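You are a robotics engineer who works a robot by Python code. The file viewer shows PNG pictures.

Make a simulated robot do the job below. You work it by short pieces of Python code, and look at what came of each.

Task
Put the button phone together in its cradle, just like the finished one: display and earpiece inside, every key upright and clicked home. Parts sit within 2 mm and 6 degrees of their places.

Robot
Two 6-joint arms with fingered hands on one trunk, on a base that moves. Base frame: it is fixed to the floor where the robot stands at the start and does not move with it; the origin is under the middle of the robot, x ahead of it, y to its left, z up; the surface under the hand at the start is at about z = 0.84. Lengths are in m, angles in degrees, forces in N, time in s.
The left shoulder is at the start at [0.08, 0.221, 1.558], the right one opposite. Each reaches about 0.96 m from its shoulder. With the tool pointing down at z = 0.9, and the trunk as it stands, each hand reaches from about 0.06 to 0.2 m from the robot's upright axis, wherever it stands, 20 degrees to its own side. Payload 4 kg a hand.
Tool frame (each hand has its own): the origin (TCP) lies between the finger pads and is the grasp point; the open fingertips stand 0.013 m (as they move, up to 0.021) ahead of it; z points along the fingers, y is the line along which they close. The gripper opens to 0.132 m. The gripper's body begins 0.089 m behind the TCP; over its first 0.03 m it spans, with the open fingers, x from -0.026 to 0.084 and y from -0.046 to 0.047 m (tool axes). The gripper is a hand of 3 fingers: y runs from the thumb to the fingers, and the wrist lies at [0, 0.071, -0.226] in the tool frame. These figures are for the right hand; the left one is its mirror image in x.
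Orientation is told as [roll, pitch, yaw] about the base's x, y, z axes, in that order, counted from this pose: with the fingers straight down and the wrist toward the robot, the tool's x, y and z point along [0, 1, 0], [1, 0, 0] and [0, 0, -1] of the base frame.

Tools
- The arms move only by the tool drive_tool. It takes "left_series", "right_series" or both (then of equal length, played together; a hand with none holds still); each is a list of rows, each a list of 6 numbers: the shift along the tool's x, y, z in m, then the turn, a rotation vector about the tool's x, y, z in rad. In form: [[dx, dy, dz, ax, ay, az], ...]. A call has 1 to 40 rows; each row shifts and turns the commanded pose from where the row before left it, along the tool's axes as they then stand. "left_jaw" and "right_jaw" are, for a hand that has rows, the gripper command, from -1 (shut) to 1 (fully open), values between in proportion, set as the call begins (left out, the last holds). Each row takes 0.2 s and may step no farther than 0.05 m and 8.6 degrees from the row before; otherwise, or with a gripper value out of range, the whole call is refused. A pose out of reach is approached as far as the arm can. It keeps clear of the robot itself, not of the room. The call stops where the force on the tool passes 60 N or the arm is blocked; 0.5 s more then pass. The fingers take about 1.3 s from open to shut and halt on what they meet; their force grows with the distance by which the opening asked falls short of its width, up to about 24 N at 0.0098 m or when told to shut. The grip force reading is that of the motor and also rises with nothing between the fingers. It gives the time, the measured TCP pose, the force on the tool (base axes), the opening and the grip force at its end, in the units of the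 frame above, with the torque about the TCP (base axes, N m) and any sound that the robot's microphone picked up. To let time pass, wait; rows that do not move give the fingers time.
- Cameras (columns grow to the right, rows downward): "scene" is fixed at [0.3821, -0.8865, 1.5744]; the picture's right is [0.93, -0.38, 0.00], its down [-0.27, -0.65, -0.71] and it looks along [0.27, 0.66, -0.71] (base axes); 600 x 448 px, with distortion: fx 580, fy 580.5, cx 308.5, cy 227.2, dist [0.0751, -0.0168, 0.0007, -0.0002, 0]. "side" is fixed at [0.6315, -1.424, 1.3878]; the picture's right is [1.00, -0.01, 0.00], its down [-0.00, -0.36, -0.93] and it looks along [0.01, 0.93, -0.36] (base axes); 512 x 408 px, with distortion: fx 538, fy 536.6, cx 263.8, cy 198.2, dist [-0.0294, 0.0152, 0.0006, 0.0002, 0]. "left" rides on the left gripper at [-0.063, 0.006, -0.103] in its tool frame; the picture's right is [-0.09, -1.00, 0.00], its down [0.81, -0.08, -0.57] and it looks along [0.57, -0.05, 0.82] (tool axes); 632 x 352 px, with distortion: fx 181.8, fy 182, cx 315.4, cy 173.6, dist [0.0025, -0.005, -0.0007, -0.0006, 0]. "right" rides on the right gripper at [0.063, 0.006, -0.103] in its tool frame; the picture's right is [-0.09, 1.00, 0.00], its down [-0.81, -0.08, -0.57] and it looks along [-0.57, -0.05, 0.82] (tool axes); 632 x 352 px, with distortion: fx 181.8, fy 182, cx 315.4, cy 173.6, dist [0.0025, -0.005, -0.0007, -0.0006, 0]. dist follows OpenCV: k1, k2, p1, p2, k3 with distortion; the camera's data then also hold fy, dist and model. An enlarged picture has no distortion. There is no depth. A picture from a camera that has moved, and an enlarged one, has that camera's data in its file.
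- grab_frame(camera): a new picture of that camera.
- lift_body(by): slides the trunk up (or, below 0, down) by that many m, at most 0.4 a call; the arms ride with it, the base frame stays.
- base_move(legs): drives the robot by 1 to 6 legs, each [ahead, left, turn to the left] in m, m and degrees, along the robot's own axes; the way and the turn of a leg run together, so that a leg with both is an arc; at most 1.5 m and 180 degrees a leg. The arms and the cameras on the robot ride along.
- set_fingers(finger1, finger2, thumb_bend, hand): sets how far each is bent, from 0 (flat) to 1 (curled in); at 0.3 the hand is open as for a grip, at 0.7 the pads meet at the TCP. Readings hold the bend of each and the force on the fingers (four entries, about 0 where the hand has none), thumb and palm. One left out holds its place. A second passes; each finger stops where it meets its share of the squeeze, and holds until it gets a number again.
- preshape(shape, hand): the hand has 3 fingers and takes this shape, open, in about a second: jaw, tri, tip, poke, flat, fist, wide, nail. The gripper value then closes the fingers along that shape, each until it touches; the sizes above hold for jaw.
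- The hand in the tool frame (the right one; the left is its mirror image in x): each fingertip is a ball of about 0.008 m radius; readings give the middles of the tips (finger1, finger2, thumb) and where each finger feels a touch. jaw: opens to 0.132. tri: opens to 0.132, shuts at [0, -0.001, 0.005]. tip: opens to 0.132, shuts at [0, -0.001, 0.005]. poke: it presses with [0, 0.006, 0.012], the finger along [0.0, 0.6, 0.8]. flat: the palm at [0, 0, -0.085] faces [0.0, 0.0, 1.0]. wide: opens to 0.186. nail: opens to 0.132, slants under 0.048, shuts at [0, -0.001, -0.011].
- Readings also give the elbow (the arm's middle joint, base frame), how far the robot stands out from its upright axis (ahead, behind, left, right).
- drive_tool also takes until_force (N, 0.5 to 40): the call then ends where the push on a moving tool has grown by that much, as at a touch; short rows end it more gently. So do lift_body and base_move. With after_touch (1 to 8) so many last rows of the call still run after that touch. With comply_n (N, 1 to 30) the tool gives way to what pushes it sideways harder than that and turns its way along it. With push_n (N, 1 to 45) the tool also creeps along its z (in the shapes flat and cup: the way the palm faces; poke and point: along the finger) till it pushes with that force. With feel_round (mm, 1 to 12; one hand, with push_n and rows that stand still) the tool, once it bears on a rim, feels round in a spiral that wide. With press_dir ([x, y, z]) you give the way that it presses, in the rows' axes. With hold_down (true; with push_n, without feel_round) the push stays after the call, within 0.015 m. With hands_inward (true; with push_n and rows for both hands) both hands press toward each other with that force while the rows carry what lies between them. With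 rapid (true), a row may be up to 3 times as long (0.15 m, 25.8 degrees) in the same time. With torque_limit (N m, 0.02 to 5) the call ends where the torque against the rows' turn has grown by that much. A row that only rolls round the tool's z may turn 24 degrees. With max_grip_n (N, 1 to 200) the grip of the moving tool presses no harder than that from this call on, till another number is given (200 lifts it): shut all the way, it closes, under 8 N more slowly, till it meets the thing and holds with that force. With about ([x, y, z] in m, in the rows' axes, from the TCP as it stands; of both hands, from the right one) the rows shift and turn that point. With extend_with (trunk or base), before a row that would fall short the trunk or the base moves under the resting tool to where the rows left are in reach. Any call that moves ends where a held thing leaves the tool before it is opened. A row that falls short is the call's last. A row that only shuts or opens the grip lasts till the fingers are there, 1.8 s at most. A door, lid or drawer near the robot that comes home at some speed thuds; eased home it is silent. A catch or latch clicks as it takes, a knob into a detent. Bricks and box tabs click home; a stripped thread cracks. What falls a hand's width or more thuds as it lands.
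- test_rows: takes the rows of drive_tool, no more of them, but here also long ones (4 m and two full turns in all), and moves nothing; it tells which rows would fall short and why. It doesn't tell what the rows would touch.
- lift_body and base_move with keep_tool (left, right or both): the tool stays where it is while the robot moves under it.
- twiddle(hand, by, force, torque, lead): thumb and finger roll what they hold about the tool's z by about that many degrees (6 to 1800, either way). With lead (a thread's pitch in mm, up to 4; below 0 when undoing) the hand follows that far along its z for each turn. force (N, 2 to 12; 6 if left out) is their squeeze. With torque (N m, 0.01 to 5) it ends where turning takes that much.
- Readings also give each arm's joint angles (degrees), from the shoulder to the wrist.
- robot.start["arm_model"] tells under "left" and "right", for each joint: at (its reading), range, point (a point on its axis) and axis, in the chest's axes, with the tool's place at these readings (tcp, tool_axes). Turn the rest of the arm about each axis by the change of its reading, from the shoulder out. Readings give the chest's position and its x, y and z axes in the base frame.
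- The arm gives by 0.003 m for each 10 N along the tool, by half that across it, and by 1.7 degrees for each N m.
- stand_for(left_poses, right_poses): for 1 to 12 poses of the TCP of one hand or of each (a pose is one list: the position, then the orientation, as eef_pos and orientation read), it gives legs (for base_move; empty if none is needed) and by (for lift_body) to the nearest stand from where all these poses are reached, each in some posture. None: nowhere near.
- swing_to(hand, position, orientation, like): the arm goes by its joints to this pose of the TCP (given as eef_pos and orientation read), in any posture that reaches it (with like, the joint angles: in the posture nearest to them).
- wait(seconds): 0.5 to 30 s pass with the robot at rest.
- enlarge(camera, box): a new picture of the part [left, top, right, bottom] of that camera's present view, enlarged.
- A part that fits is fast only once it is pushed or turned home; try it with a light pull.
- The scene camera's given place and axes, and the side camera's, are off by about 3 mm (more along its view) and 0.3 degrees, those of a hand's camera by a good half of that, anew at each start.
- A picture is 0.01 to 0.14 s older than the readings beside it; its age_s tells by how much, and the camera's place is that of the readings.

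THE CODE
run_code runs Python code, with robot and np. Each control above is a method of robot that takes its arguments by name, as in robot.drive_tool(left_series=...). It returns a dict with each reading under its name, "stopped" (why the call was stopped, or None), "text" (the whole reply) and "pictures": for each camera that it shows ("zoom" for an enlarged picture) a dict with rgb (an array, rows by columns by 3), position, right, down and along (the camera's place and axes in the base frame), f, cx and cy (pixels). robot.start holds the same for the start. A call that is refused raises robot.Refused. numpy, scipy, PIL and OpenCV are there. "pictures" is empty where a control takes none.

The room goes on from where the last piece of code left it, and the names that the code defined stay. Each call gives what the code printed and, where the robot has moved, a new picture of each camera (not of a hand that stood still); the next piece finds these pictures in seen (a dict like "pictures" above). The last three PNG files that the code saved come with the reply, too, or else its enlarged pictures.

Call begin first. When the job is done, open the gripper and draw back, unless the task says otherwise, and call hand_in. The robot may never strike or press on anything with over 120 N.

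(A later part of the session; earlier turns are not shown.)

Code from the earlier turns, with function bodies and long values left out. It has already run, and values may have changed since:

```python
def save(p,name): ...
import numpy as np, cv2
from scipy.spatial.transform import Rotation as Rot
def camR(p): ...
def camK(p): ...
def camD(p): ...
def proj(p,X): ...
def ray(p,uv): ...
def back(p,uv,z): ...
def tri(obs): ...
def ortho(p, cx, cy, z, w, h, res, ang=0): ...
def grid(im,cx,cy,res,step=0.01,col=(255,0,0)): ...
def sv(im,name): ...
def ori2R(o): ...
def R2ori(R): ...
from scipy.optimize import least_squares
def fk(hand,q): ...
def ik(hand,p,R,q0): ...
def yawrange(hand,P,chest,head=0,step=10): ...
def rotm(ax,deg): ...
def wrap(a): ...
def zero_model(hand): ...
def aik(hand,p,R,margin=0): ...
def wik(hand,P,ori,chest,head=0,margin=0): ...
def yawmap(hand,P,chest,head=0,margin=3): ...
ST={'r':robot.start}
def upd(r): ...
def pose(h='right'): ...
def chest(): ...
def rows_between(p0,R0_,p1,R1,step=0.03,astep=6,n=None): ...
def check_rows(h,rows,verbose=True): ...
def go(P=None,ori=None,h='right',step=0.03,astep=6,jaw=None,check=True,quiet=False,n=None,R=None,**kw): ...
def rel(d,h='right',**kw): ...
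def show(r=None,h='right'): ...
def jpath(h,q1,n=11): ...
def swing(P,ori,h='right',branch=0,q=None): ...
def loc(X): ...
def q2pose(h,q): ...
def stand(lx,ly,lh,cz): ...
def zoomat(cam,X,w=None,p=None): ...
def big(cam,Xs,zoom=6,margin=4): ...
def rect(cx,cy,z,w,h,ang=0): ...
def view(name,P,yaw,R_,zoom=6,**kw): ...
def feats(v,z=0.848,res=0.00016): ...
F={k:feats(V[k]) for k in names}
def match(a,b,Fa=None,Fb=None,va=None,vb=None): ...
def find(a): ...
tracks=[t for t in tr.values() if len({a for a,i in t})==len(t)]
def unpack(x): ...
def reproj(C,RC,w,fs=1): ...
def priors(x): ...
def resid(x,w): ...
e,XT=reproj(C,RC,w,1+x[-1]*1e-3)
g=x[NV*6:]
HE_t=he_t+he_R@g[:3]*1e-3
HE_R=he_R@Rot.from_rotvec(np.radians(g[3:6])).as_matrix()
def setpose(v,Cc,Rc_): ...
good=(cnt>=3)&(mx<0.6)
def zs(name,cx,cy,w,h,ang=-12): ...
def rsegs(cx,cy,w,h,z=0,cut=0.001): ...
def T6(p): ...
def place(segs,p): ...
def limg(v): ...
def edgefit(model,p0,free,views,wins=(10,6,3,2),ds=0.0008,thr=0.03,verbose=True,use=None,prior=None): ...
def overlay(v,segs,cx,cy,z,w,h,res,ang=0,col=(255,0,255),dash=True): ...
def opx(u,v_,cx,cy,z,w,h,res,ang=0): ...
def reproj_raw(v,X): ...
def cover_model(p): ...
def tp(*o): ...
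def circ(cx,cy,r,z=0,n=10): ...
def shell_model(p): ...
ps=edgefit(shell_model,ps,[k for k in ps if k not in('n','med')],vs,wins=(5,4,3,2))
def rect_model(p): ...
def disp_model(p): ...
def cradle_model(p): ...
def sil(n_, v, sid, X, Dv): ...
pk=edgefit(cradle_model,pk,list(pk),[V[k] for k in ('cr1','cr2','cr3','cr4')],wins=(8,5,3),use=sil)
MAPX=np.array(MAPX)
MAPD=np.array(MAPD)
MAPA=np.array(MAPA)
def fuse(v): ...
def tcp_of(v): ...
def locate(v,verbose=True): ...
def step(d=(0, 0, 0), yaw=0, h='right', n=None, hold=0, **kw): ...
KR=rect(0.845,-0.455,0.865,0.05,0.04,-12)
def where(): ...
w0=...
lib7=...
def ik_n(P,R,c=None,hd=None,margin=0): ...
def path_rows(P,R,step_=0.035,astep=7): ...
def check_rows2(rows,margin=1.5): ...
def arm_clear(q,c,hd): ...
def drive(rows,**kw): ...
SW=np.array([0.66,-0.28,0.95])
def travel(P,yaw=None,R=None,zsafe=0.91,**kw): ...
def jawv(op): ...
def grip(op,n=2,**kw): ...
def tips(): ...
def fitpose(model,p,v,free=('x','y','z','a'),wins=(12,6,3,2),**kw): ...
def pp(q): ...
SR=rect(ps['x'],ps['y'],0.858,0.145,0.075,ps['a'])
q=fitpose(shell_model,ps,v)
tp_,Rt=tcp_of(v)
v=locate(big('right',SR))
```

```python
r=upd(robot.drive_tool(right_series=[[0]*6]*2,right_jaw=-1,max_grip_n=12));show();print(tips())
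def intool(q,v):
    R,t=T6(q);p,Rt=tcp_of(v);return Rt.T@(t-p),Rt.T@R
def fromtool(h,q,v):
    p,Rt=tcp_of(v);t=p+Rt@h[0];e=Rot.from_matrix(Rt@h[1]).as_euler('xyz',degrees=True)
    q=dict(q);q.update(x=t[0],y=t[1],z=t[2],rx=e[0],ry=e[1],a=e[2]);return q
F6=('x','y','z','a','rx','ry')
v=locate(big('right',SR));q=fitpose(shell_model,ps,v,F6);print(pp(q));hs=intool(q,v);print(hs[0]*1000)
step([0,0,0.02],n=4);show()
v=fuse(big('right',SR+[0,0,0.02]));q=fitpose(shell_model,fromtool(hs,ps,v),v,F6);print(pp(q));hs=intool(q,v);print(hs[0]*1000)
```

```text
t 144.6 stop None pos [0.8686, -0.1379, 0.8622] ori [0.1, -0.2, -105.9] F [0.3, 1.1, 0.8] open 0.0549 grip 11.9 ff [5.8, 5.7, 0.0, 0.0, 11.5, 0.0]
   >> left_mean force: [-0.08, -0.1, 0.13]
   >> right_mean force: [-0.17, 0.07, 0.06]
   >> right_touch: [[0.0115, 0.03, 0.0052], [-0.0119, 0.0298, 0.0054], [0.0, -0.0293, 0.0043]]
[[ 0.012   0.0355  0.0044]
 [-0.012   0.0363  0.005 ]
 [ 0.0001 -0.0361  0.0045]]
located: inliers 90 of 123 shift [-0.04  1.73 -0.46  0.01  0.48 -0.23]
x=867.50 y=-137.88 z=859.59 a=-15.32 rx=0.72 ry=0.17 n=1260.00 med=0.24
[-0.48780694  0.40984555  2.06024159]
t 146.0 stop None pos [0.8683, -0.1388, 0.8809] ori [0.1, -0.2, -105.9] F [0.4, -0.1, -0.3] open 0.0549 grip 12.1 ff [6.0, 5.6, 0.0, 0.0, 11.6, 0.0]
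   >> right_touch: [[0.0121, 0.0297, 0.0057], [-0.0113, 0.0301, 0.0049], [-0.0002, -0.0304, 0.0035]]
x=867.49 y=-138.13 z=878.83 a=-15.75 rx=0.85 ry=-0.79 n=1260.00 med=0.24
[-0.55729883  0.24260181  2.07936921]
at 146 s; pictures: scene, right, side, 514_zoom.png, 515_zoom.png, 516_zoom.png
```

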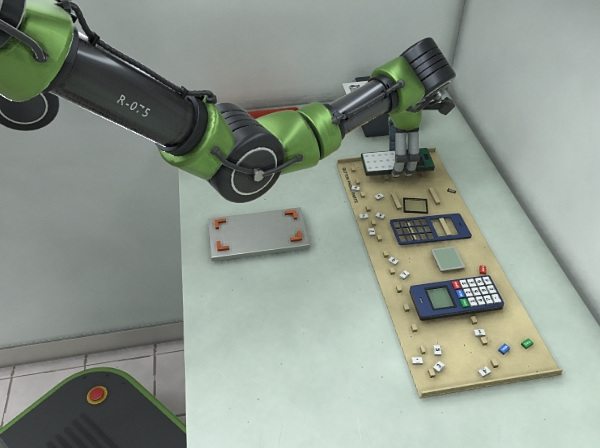

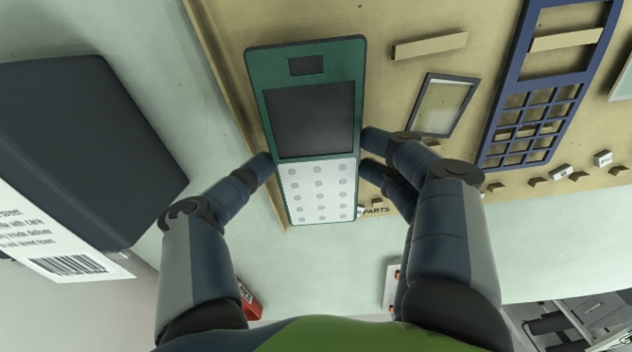

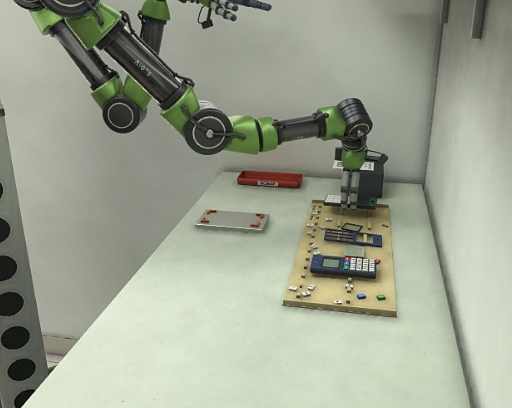

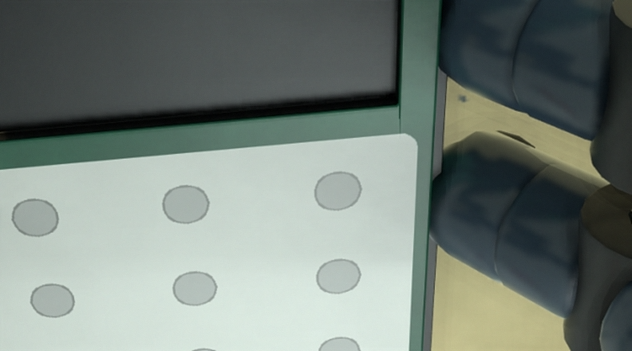

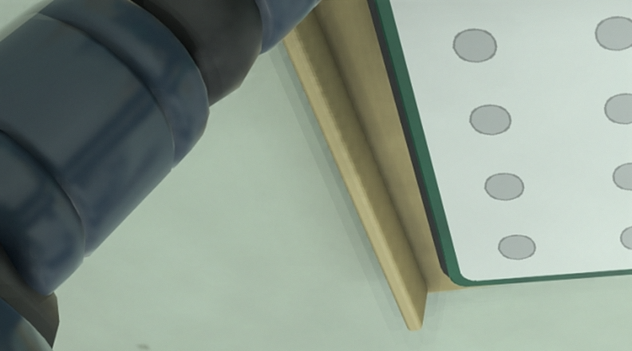

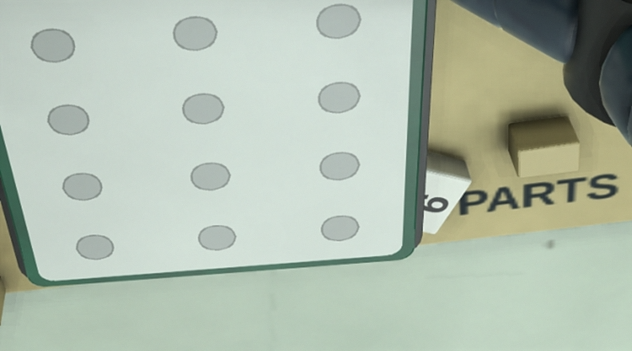

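```python
def tool_for(h,tgt):
    R,t=T6(tgt);Rt=R@h[1].T;return t-Rt@h[0],Rt
def hull_mask(v,X,grow=6):
    H,W=v['rgb'].shape[:2];m=np.zeros((H,W),np.uint8)
    cv2.fillConvexPoly(m,cv2.convexHull(np.round(proj(v,X)).astype(np.int32)),1)
    return cv2.dilate(m,np.ones((2*grow+1,2*grow+1),np.uint8))
def box_pts(q,L,W,T):
    R,t=T6(q);return np.array([[a*L/2,b*W/2,-c*T] for a in(-1,1) for b in(-1,1) for c in(0,1)])@R.T+t
def finger_mask(v,rad=0.0092):
    H,W=v['rgb'].shape[:2];m=np.zeros((H,W),np.uint8);p,Rt=tcp_of(v)
    sph=np.array([[np.cos(a)*np.cos(b),np.sin(a)*np.cos(b),np.sin(b)] for a in np.linspace(0,6.28,12) for b in np.linspace(-1.5,1.5,7)])
    for t in v['tips']:
        sg=1 if t[1]>v['tips'][:,1].mean() else -1
        for a,b,rr in ((t,t+[0,sg*0.016,-0.016],rad),(t+[0,sg*0.016,-0.016],t+[0,sg*0.032,-0.04],rad*1.35)):
            X=np.r_[a+sph*rr,b+sph*rr*1.1]@Rt.T+p
            cv2.fillConvexPoly(m,cv2.convexHull(np.round(proj(v,X)).astype(np.int32)),1)
    return m
def outside(m,also=None):
    def use(n_,v,sid,X,Dv):
        u=np.round(proj(v,X)).astype(int);H,W=m.shape
        ok=m[np.clip(u[:,1],0,H-1),np.clip(u[:,0],0,W-1)]==0
        return ok&also(n_,v,sid,X,Dv) if also else ok
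    return use
def look(X,**kw):
    v=big('right',X,**kw);v['tips']=tips();return fuse(v)
tgt=dict(x=pk['x'],y=pk['y'],z=0.8615+0.013,a=pk['a'],rx=0,ry=0)
P,R=tool_for(hs,tgt);travel(P,R=R,zsafe=0.90);show()
CR=rect(pk['x'],pk['y'],0.86,0.16,0.085,pk['a'])
def meas_shell():
    global hs
    v=look(CR);fm=finger_mask(v)
    q=fitpose(shell_model,fromtool(hs,ps,v),v,F6,use=outside(fm));hs=intool(q,v)
    m=hull_mask(v,box_pts(dict(q,z=q['z']-0.002),0.132,0.06,0.0075))|fm
    t=fitpose(cradle_model,pk,v,wins=(16,8,4,3),use=outside(m,sil),prior={'z':(pk['z'],0.0001)})
    print('shell',pp(q));print('cradle',pp(t));return v,q,t
v,q,t=meas_shell()
sv(overlay(v,shell_model(q)+cradle_model(t),t['x'],t['y'],0.857,0.17,0.09,0.00014,t['a']),'a.png')
```

```text
t 150.2 stop None pos [0.5668, -0.1941, 0.8756] ori [-0.5, -1.1, -101.9] F [0.6, -0.3, -1.2] open 0.0549 grip 12.0 ff [6.0, 5.7, 0.0, 0.1, 11.6, 0.0]
   >> right_touch: [[0.0109, 0.0302, 0.0051], [-0.0119, 0.0303, 0.005], [-0.0003, -0.0299, 0.0043]]
shell x=566.50 y=-193.89 z=873.18 a=-11.91 rx=0.06 ry=-0.44 n=1206.00 med=0.25
cradle x=566.25 y=-193.41 z=855.63 a=-11.92 n=135.00 med=0.22
at 150 s; pictures: scene, right, side, a.png
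```

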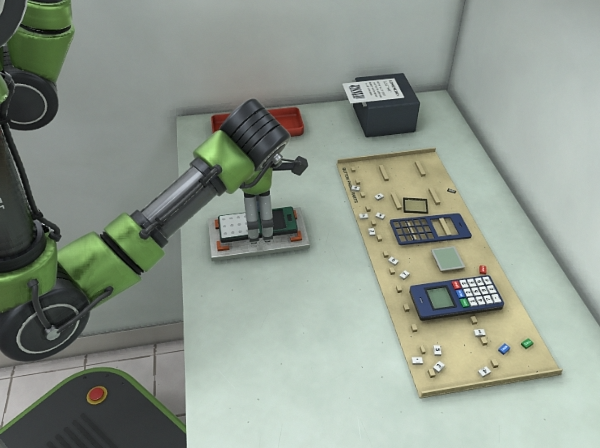

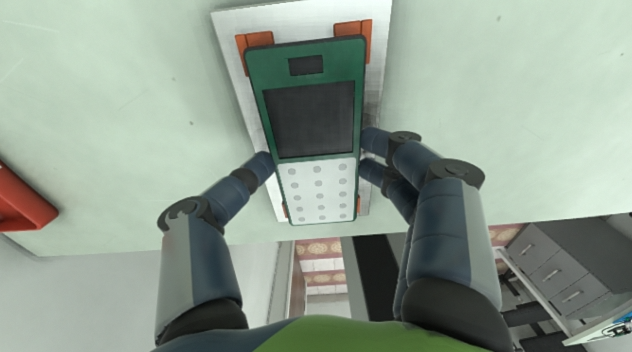

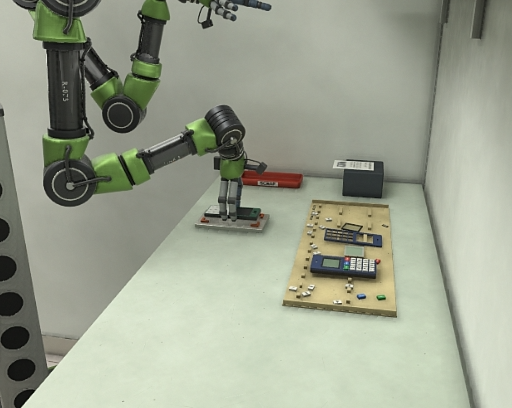

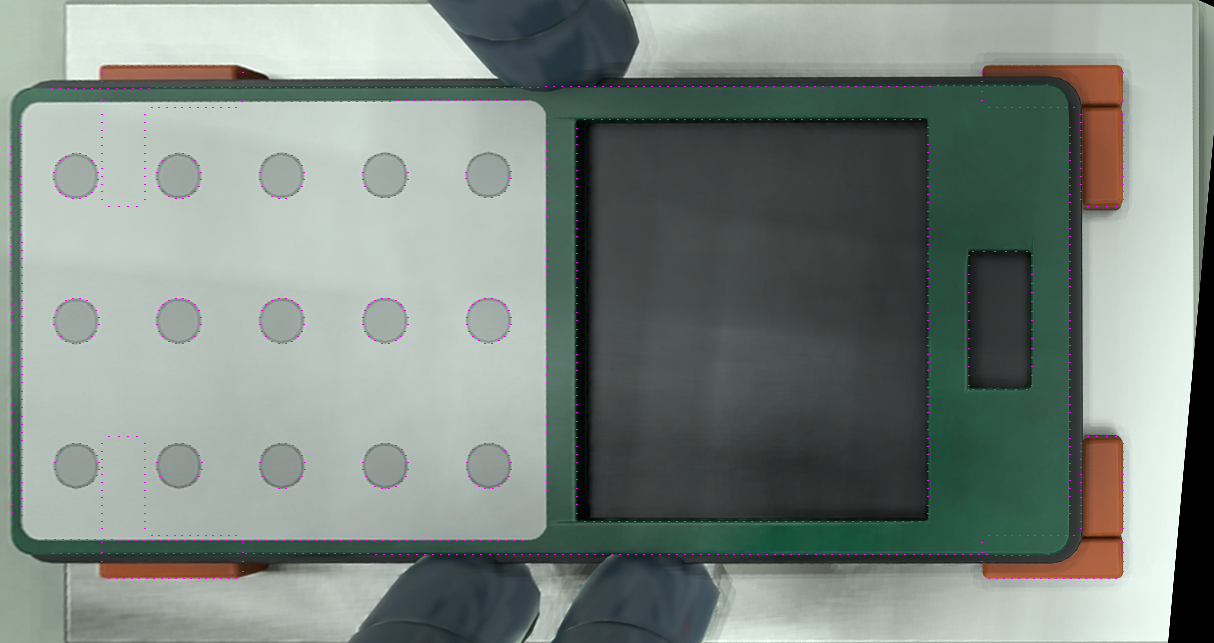

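```python
def correct(v,q,tgt,n=2,level=1.0,**kw):
    p,Rt=tcp_of(v);h=intool(q,v)
    tg=dict(tgt);tg['rx']=q.get('rx',0)+(tgt.get('rx',0)-q.get('rx',0))*level;tg['ry']=q.get('ry',0)+(tgt.get('ry',0)-q.get('ry',0))*level
    P,R=tool_for(h,tg)
    n=max(n,int(np.ceil(np.degrees(Rot.from_matrix(R@Rt.T).magnitude())/6)),int(np.ceil(np.linalg.norm(P-p)/0.02)))
    r=upd(robot.drive_tool(right_series=rows_between(p,Rt,P,R,n=n)+[[0]*6],**kw))
    if r['stopped'] or 'out of reach' in r['text']: show(r)
    return r
def err(q,t):
    d=rotm([0,0,1],-t['a'])@np.array([q['x']-t['x'],q['y']-t['y'],q['z']-t['z']])*1000
    print('   err along %.2f across %.2f above %.2f  turn %.2f tilt %.2f %.2f'%(*d,wrap(q['a']-t['a']),q.get('rx',0),q.get('ry',0)));return d
pk.update(L=0.1323,W=0.0606,t=0.0059,e=0.0139)
for it in range(3):
    correct(v,q,dict(x=t['x'],y=t['y'],z=t['z']+0.0095+0.0025,a=t['a']))
    v,q,t=meas_shell();d=err(q,t)
    if it>0 and np.abs(d[:2]).max()<0.15: break
sv(overlay(v,shell_model(q)+cradle_model(t),t['x'],t['y'],0.857,0.17,0.09,0.00014,t['a']),'a.png')
sv(zoomat('scene',[pk['x'],pk['y'],0.86]),'b.png');sv(zoomat('side',[pk['x'],pk['y'],0.86]),'c.png')
```

```text
shell x=567.03 y=-193.29 z=868.09 a=-11.83 rx=-0.51 ry=1.78 n=1213.00 med=0.27
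cradle x=567.32 y=-193.28 z=856.50 a=-11.82 n=142.00 med=0.16
   err along -0.28 across -0.07 above 11.59  turn -0.01 tilt -0.51 1.78
shell x=567.10 y=-195.34 z=868.12 a=-11.81 rx=-0.26 ry=-0.34 n=1213.00 med=0.28
cradle x=566.90 y=-194.80 z=856.44 a=-11.75 n=141.00 med=0.18
   err along 0.31 across -0.49 above 11.67  turn -0.07 tilt -0.26 -0.34
shell x=566.15 y=-194.15 z=868.99 a=-11.82 rx=0.16 ry=-0.21 n=1213.00 med=0.27
cradle x=566.51 y=-194.36 z=857.12 a=-11.79 n=141.00 med=0.20
   err along -0.40 across 0.14 above 11.87  turn -0.04 tilt 0.16 -0.21
at 152 s; pictures: scene, right, side, a.png, b.png, c.png
```

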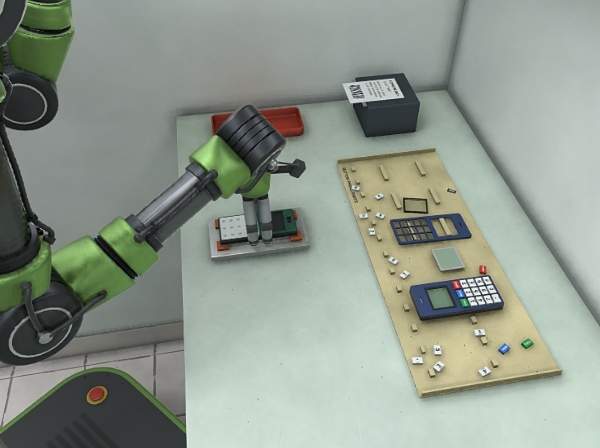

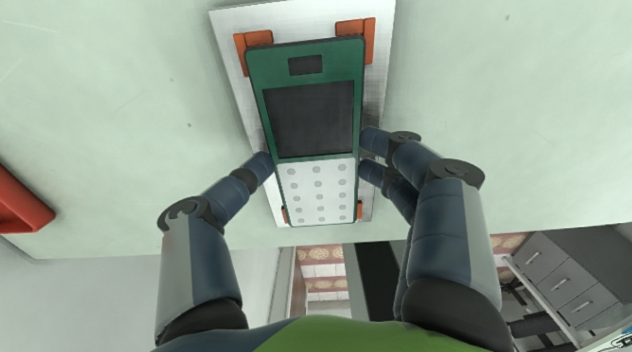

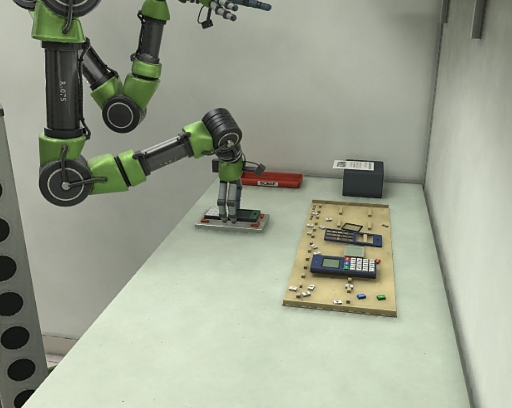

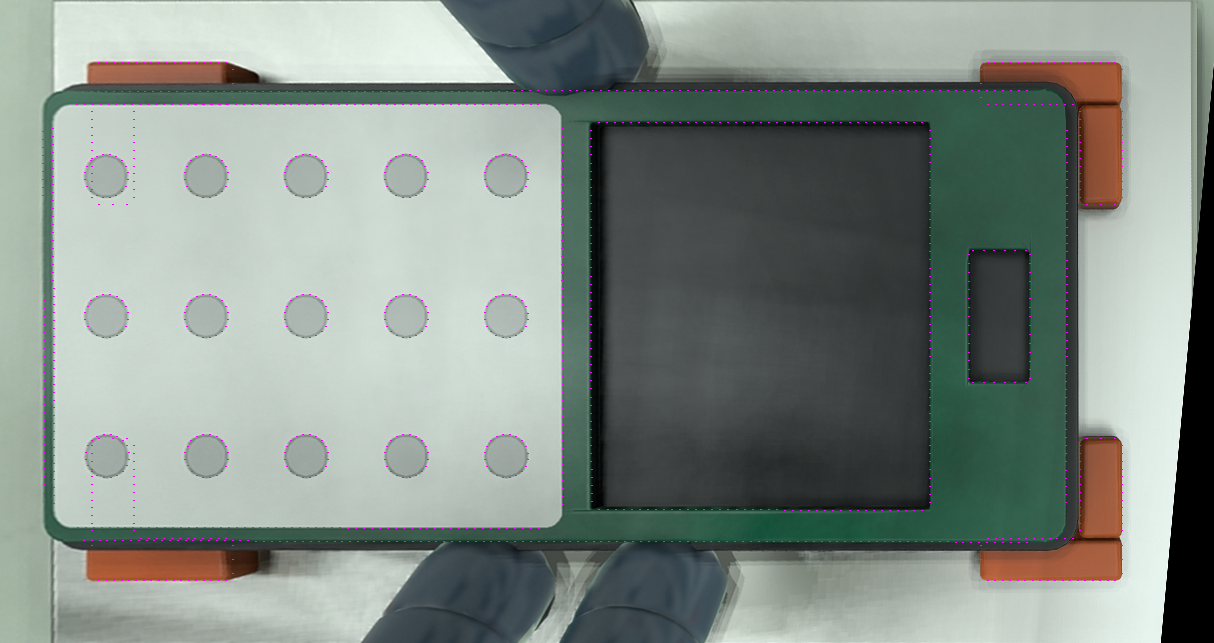

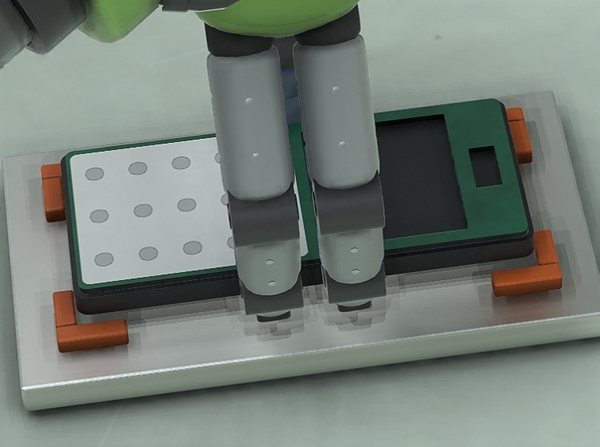

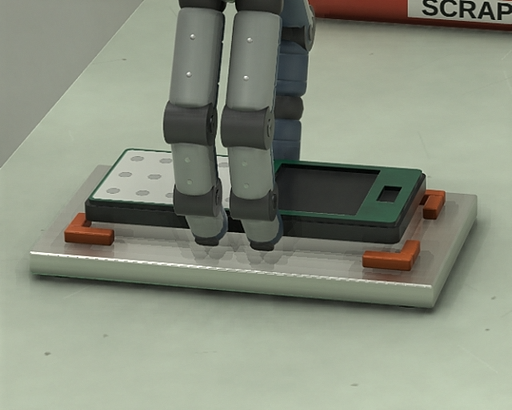

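```python
Rk=rotm([0,0,1],pk['a'])
r=step(Rk@np.array([0.00025,-0.0001,-0.0078]),n=8,until_force=2);show()
v,q,t=meas_shell();d=err(q,t)
sv(overlay(v,shell_model(q)+cradle_model(t),t['x'],t['y'],0.857,0.17,0.09,0.00014,t['a']),'a.png')
sv(zoomat('scene',[pk['x'],pk['y'],0.86]),'b.png');sv(zoomat('side',[pk['x'],pk['y'],0.86]),'c.png')
```

```text
t 154.5 stop stopped in row 8 (right hand): the force on the tool changed by as much as was asked; the commanded pose now lies on the row's line, as far along as the tool got pos [0.5674, -0.1947, 0.866] ori [0.9, -0.2, -101.8] F [-0.1, -0.2, -0.5] open 0.0557 grip 12.2 ff [6.0, 6.5, 0.1, 0.1, 12.0, 0.0]
   >> right_touch: [[0.0108, 0.0301, 0.0051], [-0.0121, 0.0304, 0.0046], [-0.0002, -0.0298, 0.0041]]
   >> stopped in row 8 (right hand): the force on the tool changed by as much as was asked; the commanded pose now lies on the row's line, as far along as the tool got
t 154.5 stop stopped in row 8 (right hand): the force on the tool changed by as much as was asked; the commanded pose now lies on the row's line, as far along as the tool got pos [0.5674, -0.1947, 0.866] ori [0.9, -0.2, -101.8] F [-0.1, -0.2, -0.5] open 0.0557 grip 12.2 ff [6.0, 6.5, 0.1, 0.1, 12.0, 0.0]
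   >> right_touch: [[0.0108, 0.0301, 0.0051], [-0.0121, 0.0304, 0.0046], [-0.0002, -0.0298, 0.0041]]
   >> stopped in row 8 (right hand): the force on the tool changed by as much as was asked; the commanded pose now lies on the row's line, as far along as the tool got
shell x=566.59 y=-193.56 z=863.64 a=-11.83 rx=0.08 ry=-0.17 n=1212.00 med=0.28
cradle x=566.82 y=-194.00 z=856.33 a=-11.81 n=146.00 med=0.13
   err along -0.31 across 0.38 above 7.31  turn -0.02 tilt 0.08 -0.17
at 154 s; pictures: scene, right, side, a.png, b.png, c.png
```

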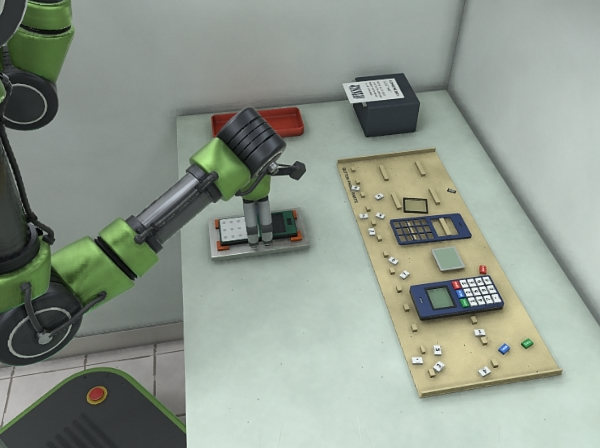

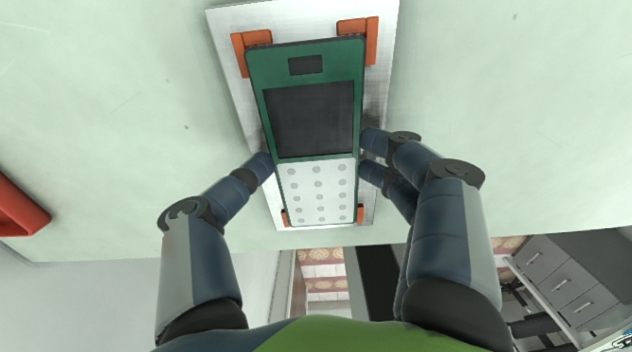

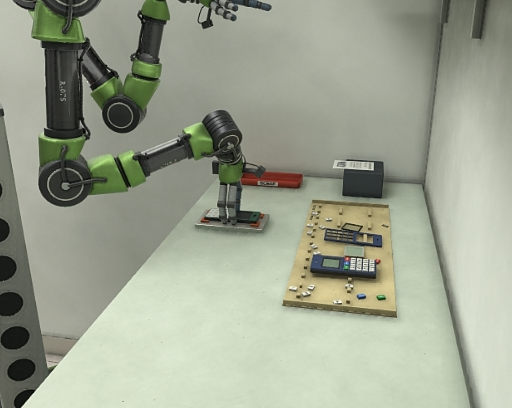

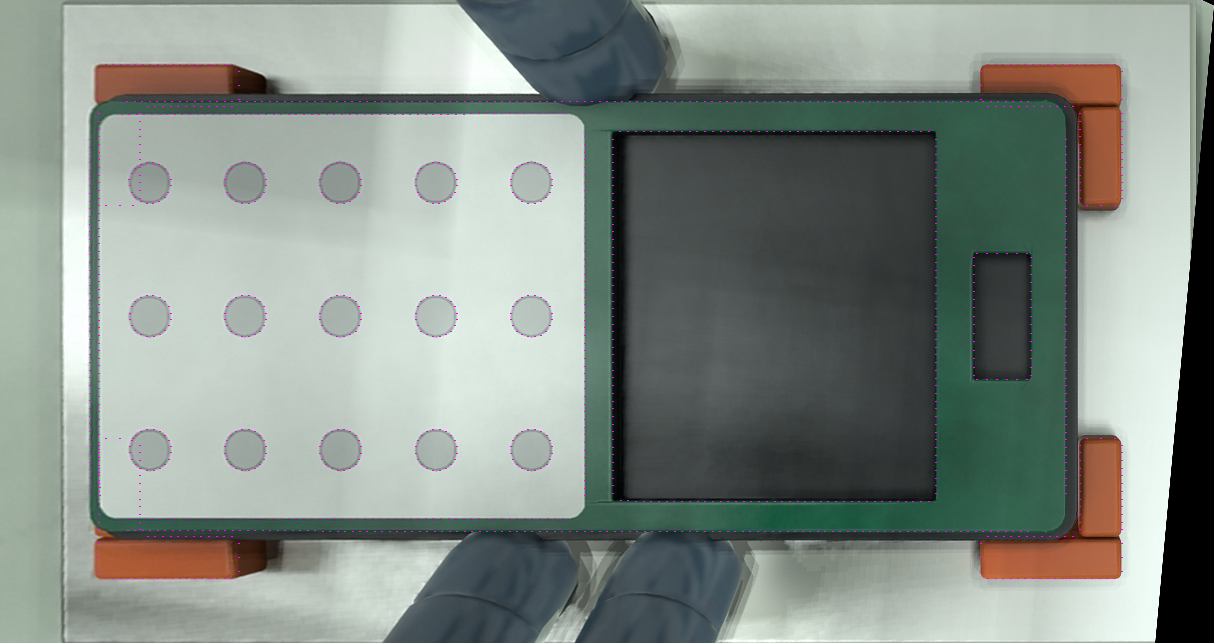

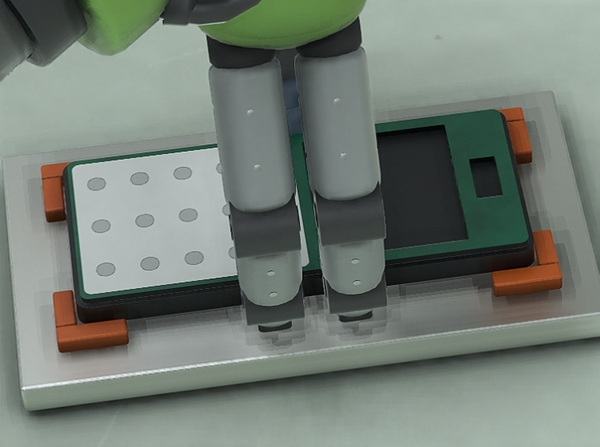

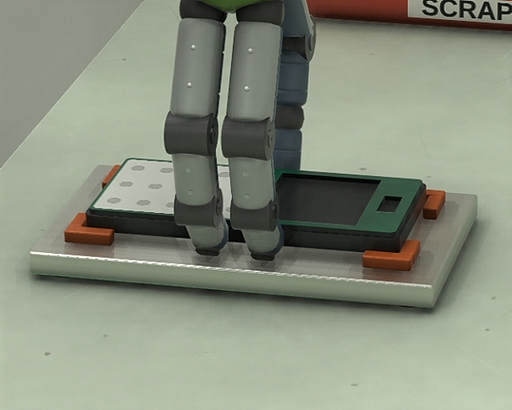

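```python
r=step([0,0,-0.001],n=3,hold=2);show()
r=grip(0.072,n=3);show()
step([0,0,0.03],n=4)
v=look(CR);fm=finger_mask(v)
q=fitpose(shell_model,dict(ps,x=pk['x'],y=pk['y'],z=0.8615,a=pk['a']),v,F6,use=outside(fm))
m=hull_mask(v,box_pts(dict(q,z=q['z']-0.002),0.132,0.06,0.003))|fm
t=fitpose(cradle_model,pk,v,wins=(16,8,4,3),use=outside(m,sil));print(pp(q));print(pp(t));err(q,t)
sv(overlay(v,shell_model(q)+cradle_model(t),t['x'],t['y'],0.857,0.17,0.09,0.00014,t['a']),'a.png')
sv(zoomat('scene',[pk['x'],pk['y'],0.86]),'b.png');sv(zoomat('side',[pk['x'],pk['y'],0.86]),'c.png')
```

```text
t 155.5 stop None pos [0.5674, -0.1947, 0.8659] ori [0.9, -0.2, -101.8] F [0.4, -0.6, 2.1] open 0.0557 grip 12.3 ff [6.8, 7.0, 0.0, 0.0, 12.4, 0.1]
   >> left_mean force: [-0.26, 0.45, -0.45]
   >> right_mean force: [-0.37, -1.0, 1.74]
   >> right_touch: [[0.0104, 0.0307, 0.0057], [-0.0117, 0.0302, 0.006], [0.0005, -0.0311, 0.0047]]
t 157.1 stop None pos [0.5675, -0.1942, 0.8662] ori [1.0, -0.4, -101.9] F [0.5, 0.6, 4.3] open 0.0738 grip 0.0 ff [0.1, 3.3, 0.1, 0.0, 0.0, 0.0]
   >> left_mean force: [-0.11, 0.17, 0.1]
   >> right_mean force: [0.09, -0.07, 1.77]
   >> right_touch: [-, [-0.0142, 0.0488, 0.0141], -]
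x=566.53 y=-193.99 z=860.61 a=-11.81 rx=0.10 ry=0.16 n=1260.00 med=0.29
x=566.64 y=-194.38 z=857.18 a=-11.75 n=181.00 med=0.34
   err along -0.19 across 0.36 above 3.43  turn -0.05 tilt 0.10 0.16
at 159 s; pictures: scene, right, side, a.png, b.png, c.png
```

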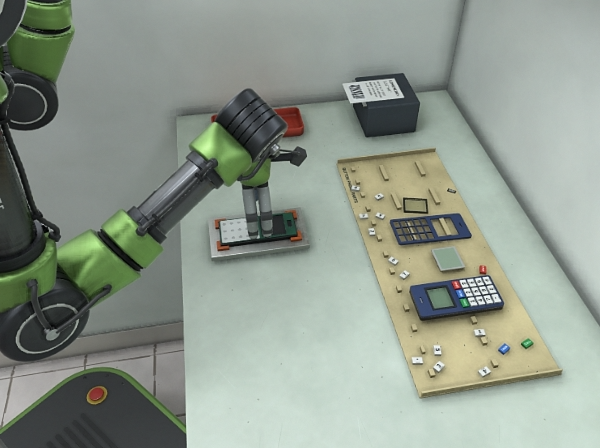

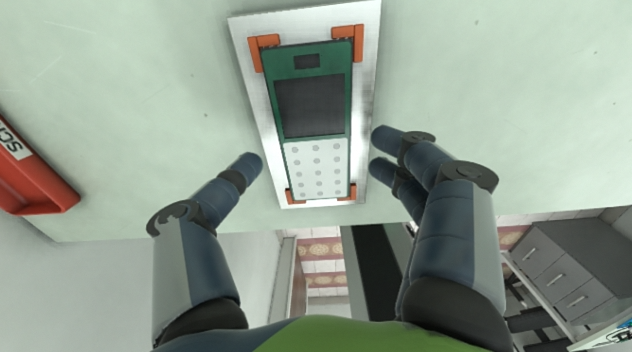

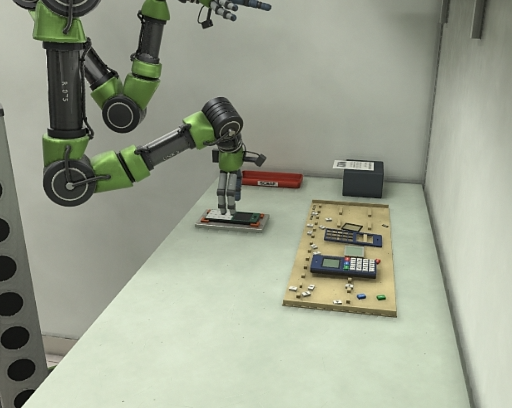

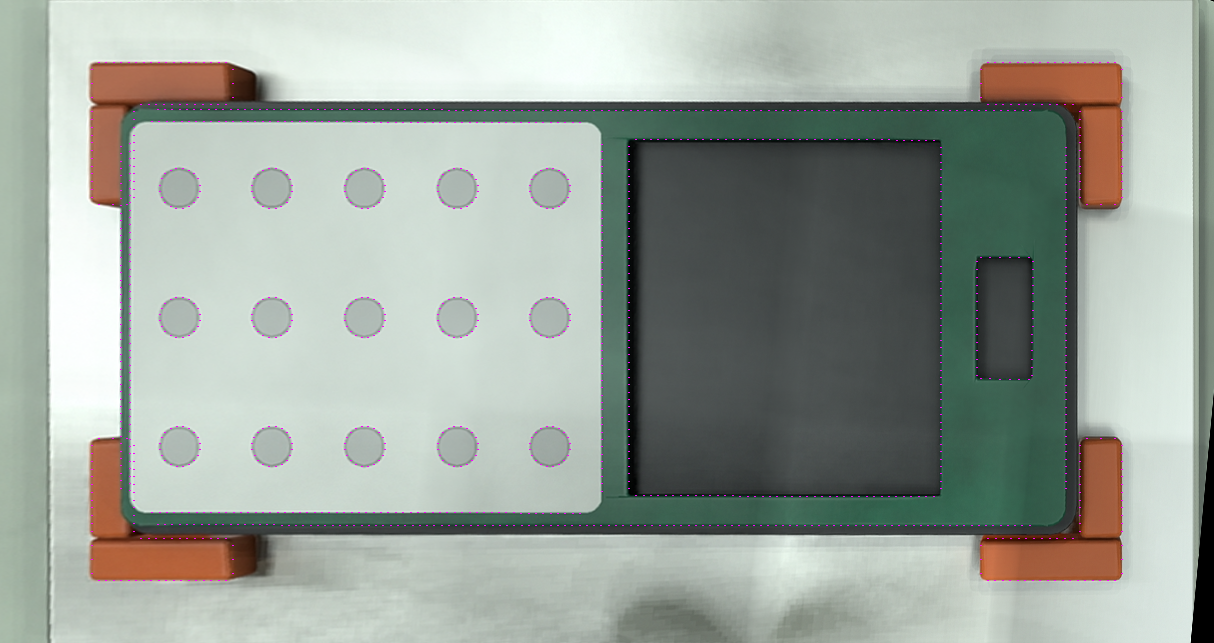

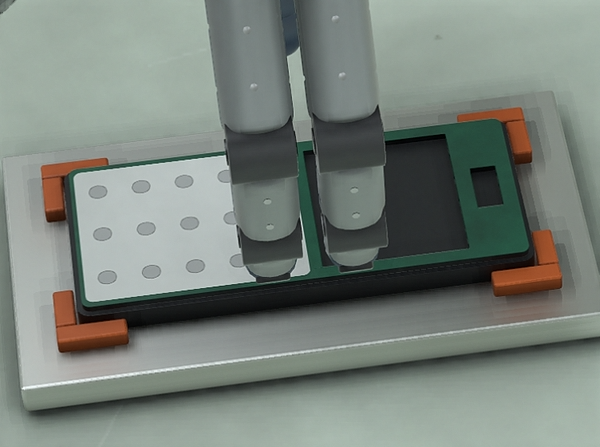

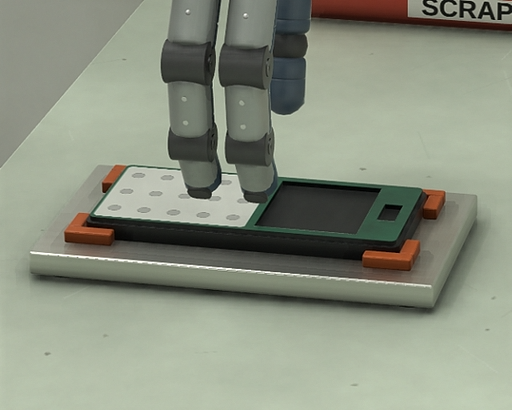

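```python
PH=dict(ps,x=0.5668,y=-0.1940,z=0.8607,a=-11.81,rx=0,ry=0)
sd=robot.start['pictures']['side']
Pv=np.array([0.62,-0.80,1.06]);xv=sd['position']-Pv;xv/=np.linalg.norm(xv)
yv=np.cross([0,0,-1.],xv);yv/=np.linalg.norm(yv);Rv=np.c_[xv,yv,np.cross(xv,yv)];print(R2ori(Rv),ik_n(Pv,Rv))
travel([0.60,-0.3,0.97],-110)
travel(Pv,R=Rv);show()
def prof(v,res=0.0001):
    p,Rt=pose();W,H=800,420
    a,b=np.meshgrid((np.arange(W)-W/2)*res,(np.arange(H)*res-0.026))
    X=p+a[...,None]*Rt[:,1]+b[...,None]*Rt[:,2];uv=proj(v,X).astype(np.float32)
    return cv2.remap(v['rgb'],uv[...,0],uv[...,1],cv2.INTER_CUBIC)
ims=[]
for shp,op in (('nail',0.042),('nail',0.02),('nail',0.006),('tip',0.042),('tip',0.010),('tip',0.003)):
    if ST['r']['right_shape']!=shp: upd(robot.preshape(shape=shp,hand='right'))
    r=grip(op,n=5);print(shp,op,r['right_opening'],(tips()*1000).round(1).tolist())
    ims.append(prof(zoomat('side',pose()[0]+pose()[1]@[0,0,-0.005])))
sv(np.vstack(ims[:3]),'a.png');sv(np.vstack(ims[3:]),'b.png')
```

```text
[  27.70986193    0.         -178.94418769] (array([ 79.21111791,  17.99440513,   0.        , 114.56240999,
        16.68085806, -87.87287288, 123.77964967]), np.float64(27.12712712135719))
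t 164.3 stop None pos [0.6162, -0.7998, 1.06] ori [27.6, 0.3, -178.9] F [-0.1, 0.5, -0.2] open 0.072 grip 0.0 ff [0.0, 0.1, 0.0, 0.0, 0.0, 0.0]
nail 0.042 0.0418 [[12.2, 28.6, -10.5], [-12.1, 29.2, -11.2], [-0.1, -29.7, -11.9]]
nail 0.02 0.0197 [[12.5, 18.3, -11.2], [-11.6, 17.9, -10.8], [0.3, -18.7, -12.3]]
nail 0.006 0.0061 [[11.8, 10.8, -10.9], [-12.2, 11.4, -11.0], [-0.1, -11.0, -12.8]]
tip 0.042 0.0423 [[11.4, 28.7, 5.7], [-12.4, 29.6, 4.9], [-0.1, -30.5, 4.4]]
tip 0.01 0.0108 [[11.5, 13.0, 4.9], [-12.4, 12.9, 5.3], [-0.5, -14.2, 3.4]]
tip 0.003 0.0027 [[12.5, 8.6, 4.8], [-12.1, 8.9, 5.0], [0.6, -10.4, 4.4]]
at 179 s; pictures: scene, right, side, a.png, b.png
```

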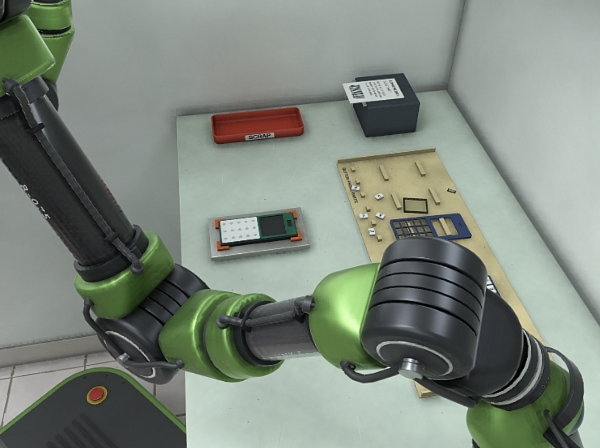

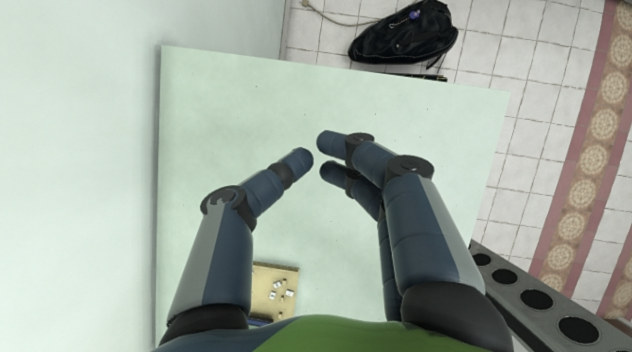

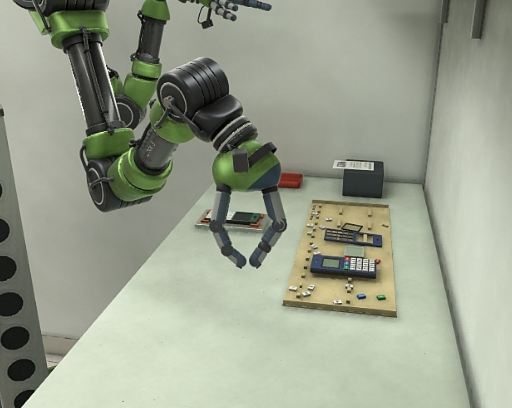

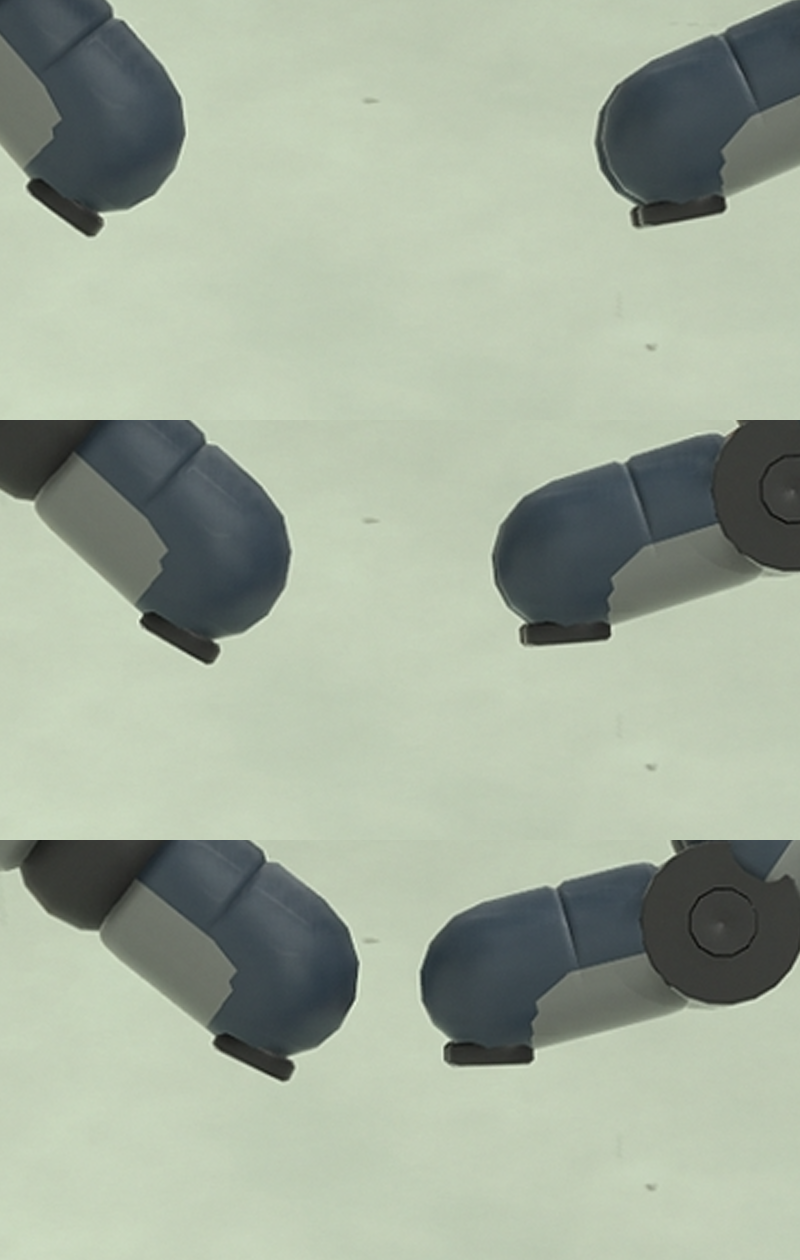

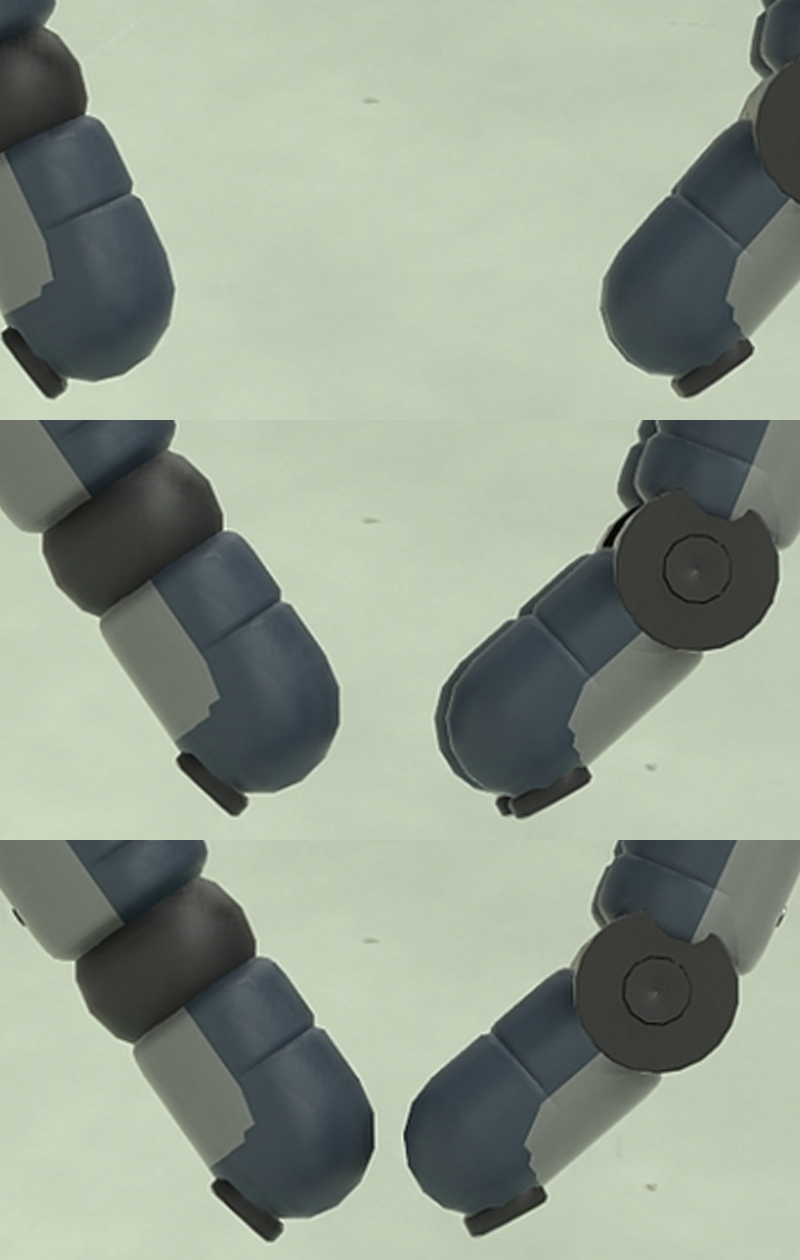

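```python
def Rtool(yaw,tilt=0):
    # tilt>0 lifts the thumb side (turn about the tool's x)
    return ori2R([0,0,yaw])@rotm([1,0,0],tilt)
print((Rtool(168,2)@[0,-1,0])[2],(Rtool(168,2)@[0,1,0])[2])
upd(robot.preshape(shape='nail',hand='right'));grip(0.032)
travel([0.66,-0.55,0.97],180)
travel([0.765,-0.505,0.86],R=Rtool(168.8-5,1.9));show();print(ST['r']['right_joint angles'])
```

```text
0.03489949670250096 -0.03489949670250096
Traceback (most recent call last):
  File "code53", line 8, in <module>
    travel([0.765,-0.505,0.86],R=Rtool(168.8-5,1.9));show();print(ST['r']['right_joint angles'])
    ~~~~~~^^^^^^^^^^^^^^^^^^^^^^^^^^^^^^^^^^^^^^^^^^
RuntimeError: goal out of reach
at 185 s; pictures: scene, right, side
```

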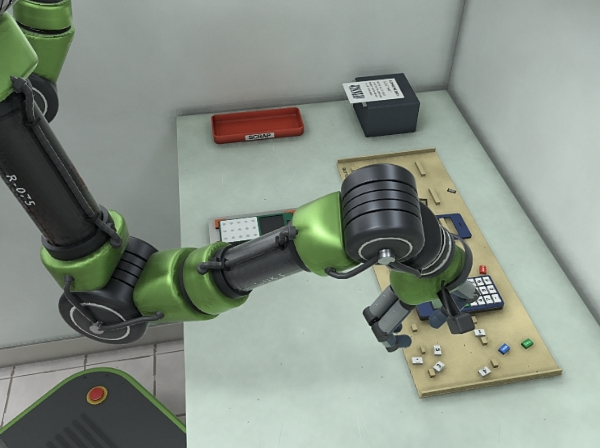

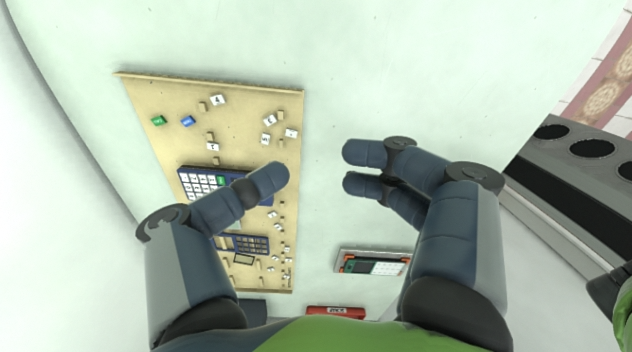

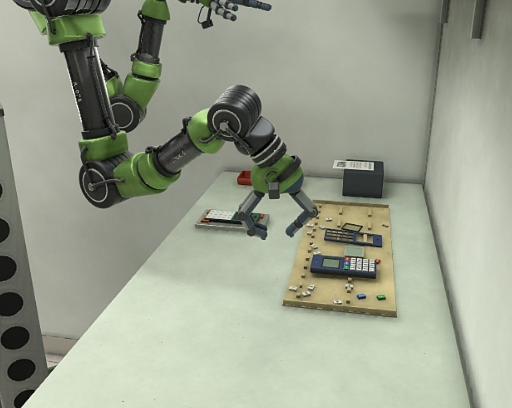

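```python
travel([0.866,-0.147,0.862],R=Rtool(-102,1.9));
BR=np.r_[rect(0.86,-0.17,0.8435,0.14,0.09,-12)]
v=locate(look(BR));print(tcp_of(v)[0]);sv(v,'a.png')
```

```text
located: inliers 1 of 3 shift [-1.05  0.03  0.38 -0.01  0.02 -0.02]
[ 0.86354394 -0.14412495  0.86237176]
at 190 s; pictures: scene, right, side, a.png
```

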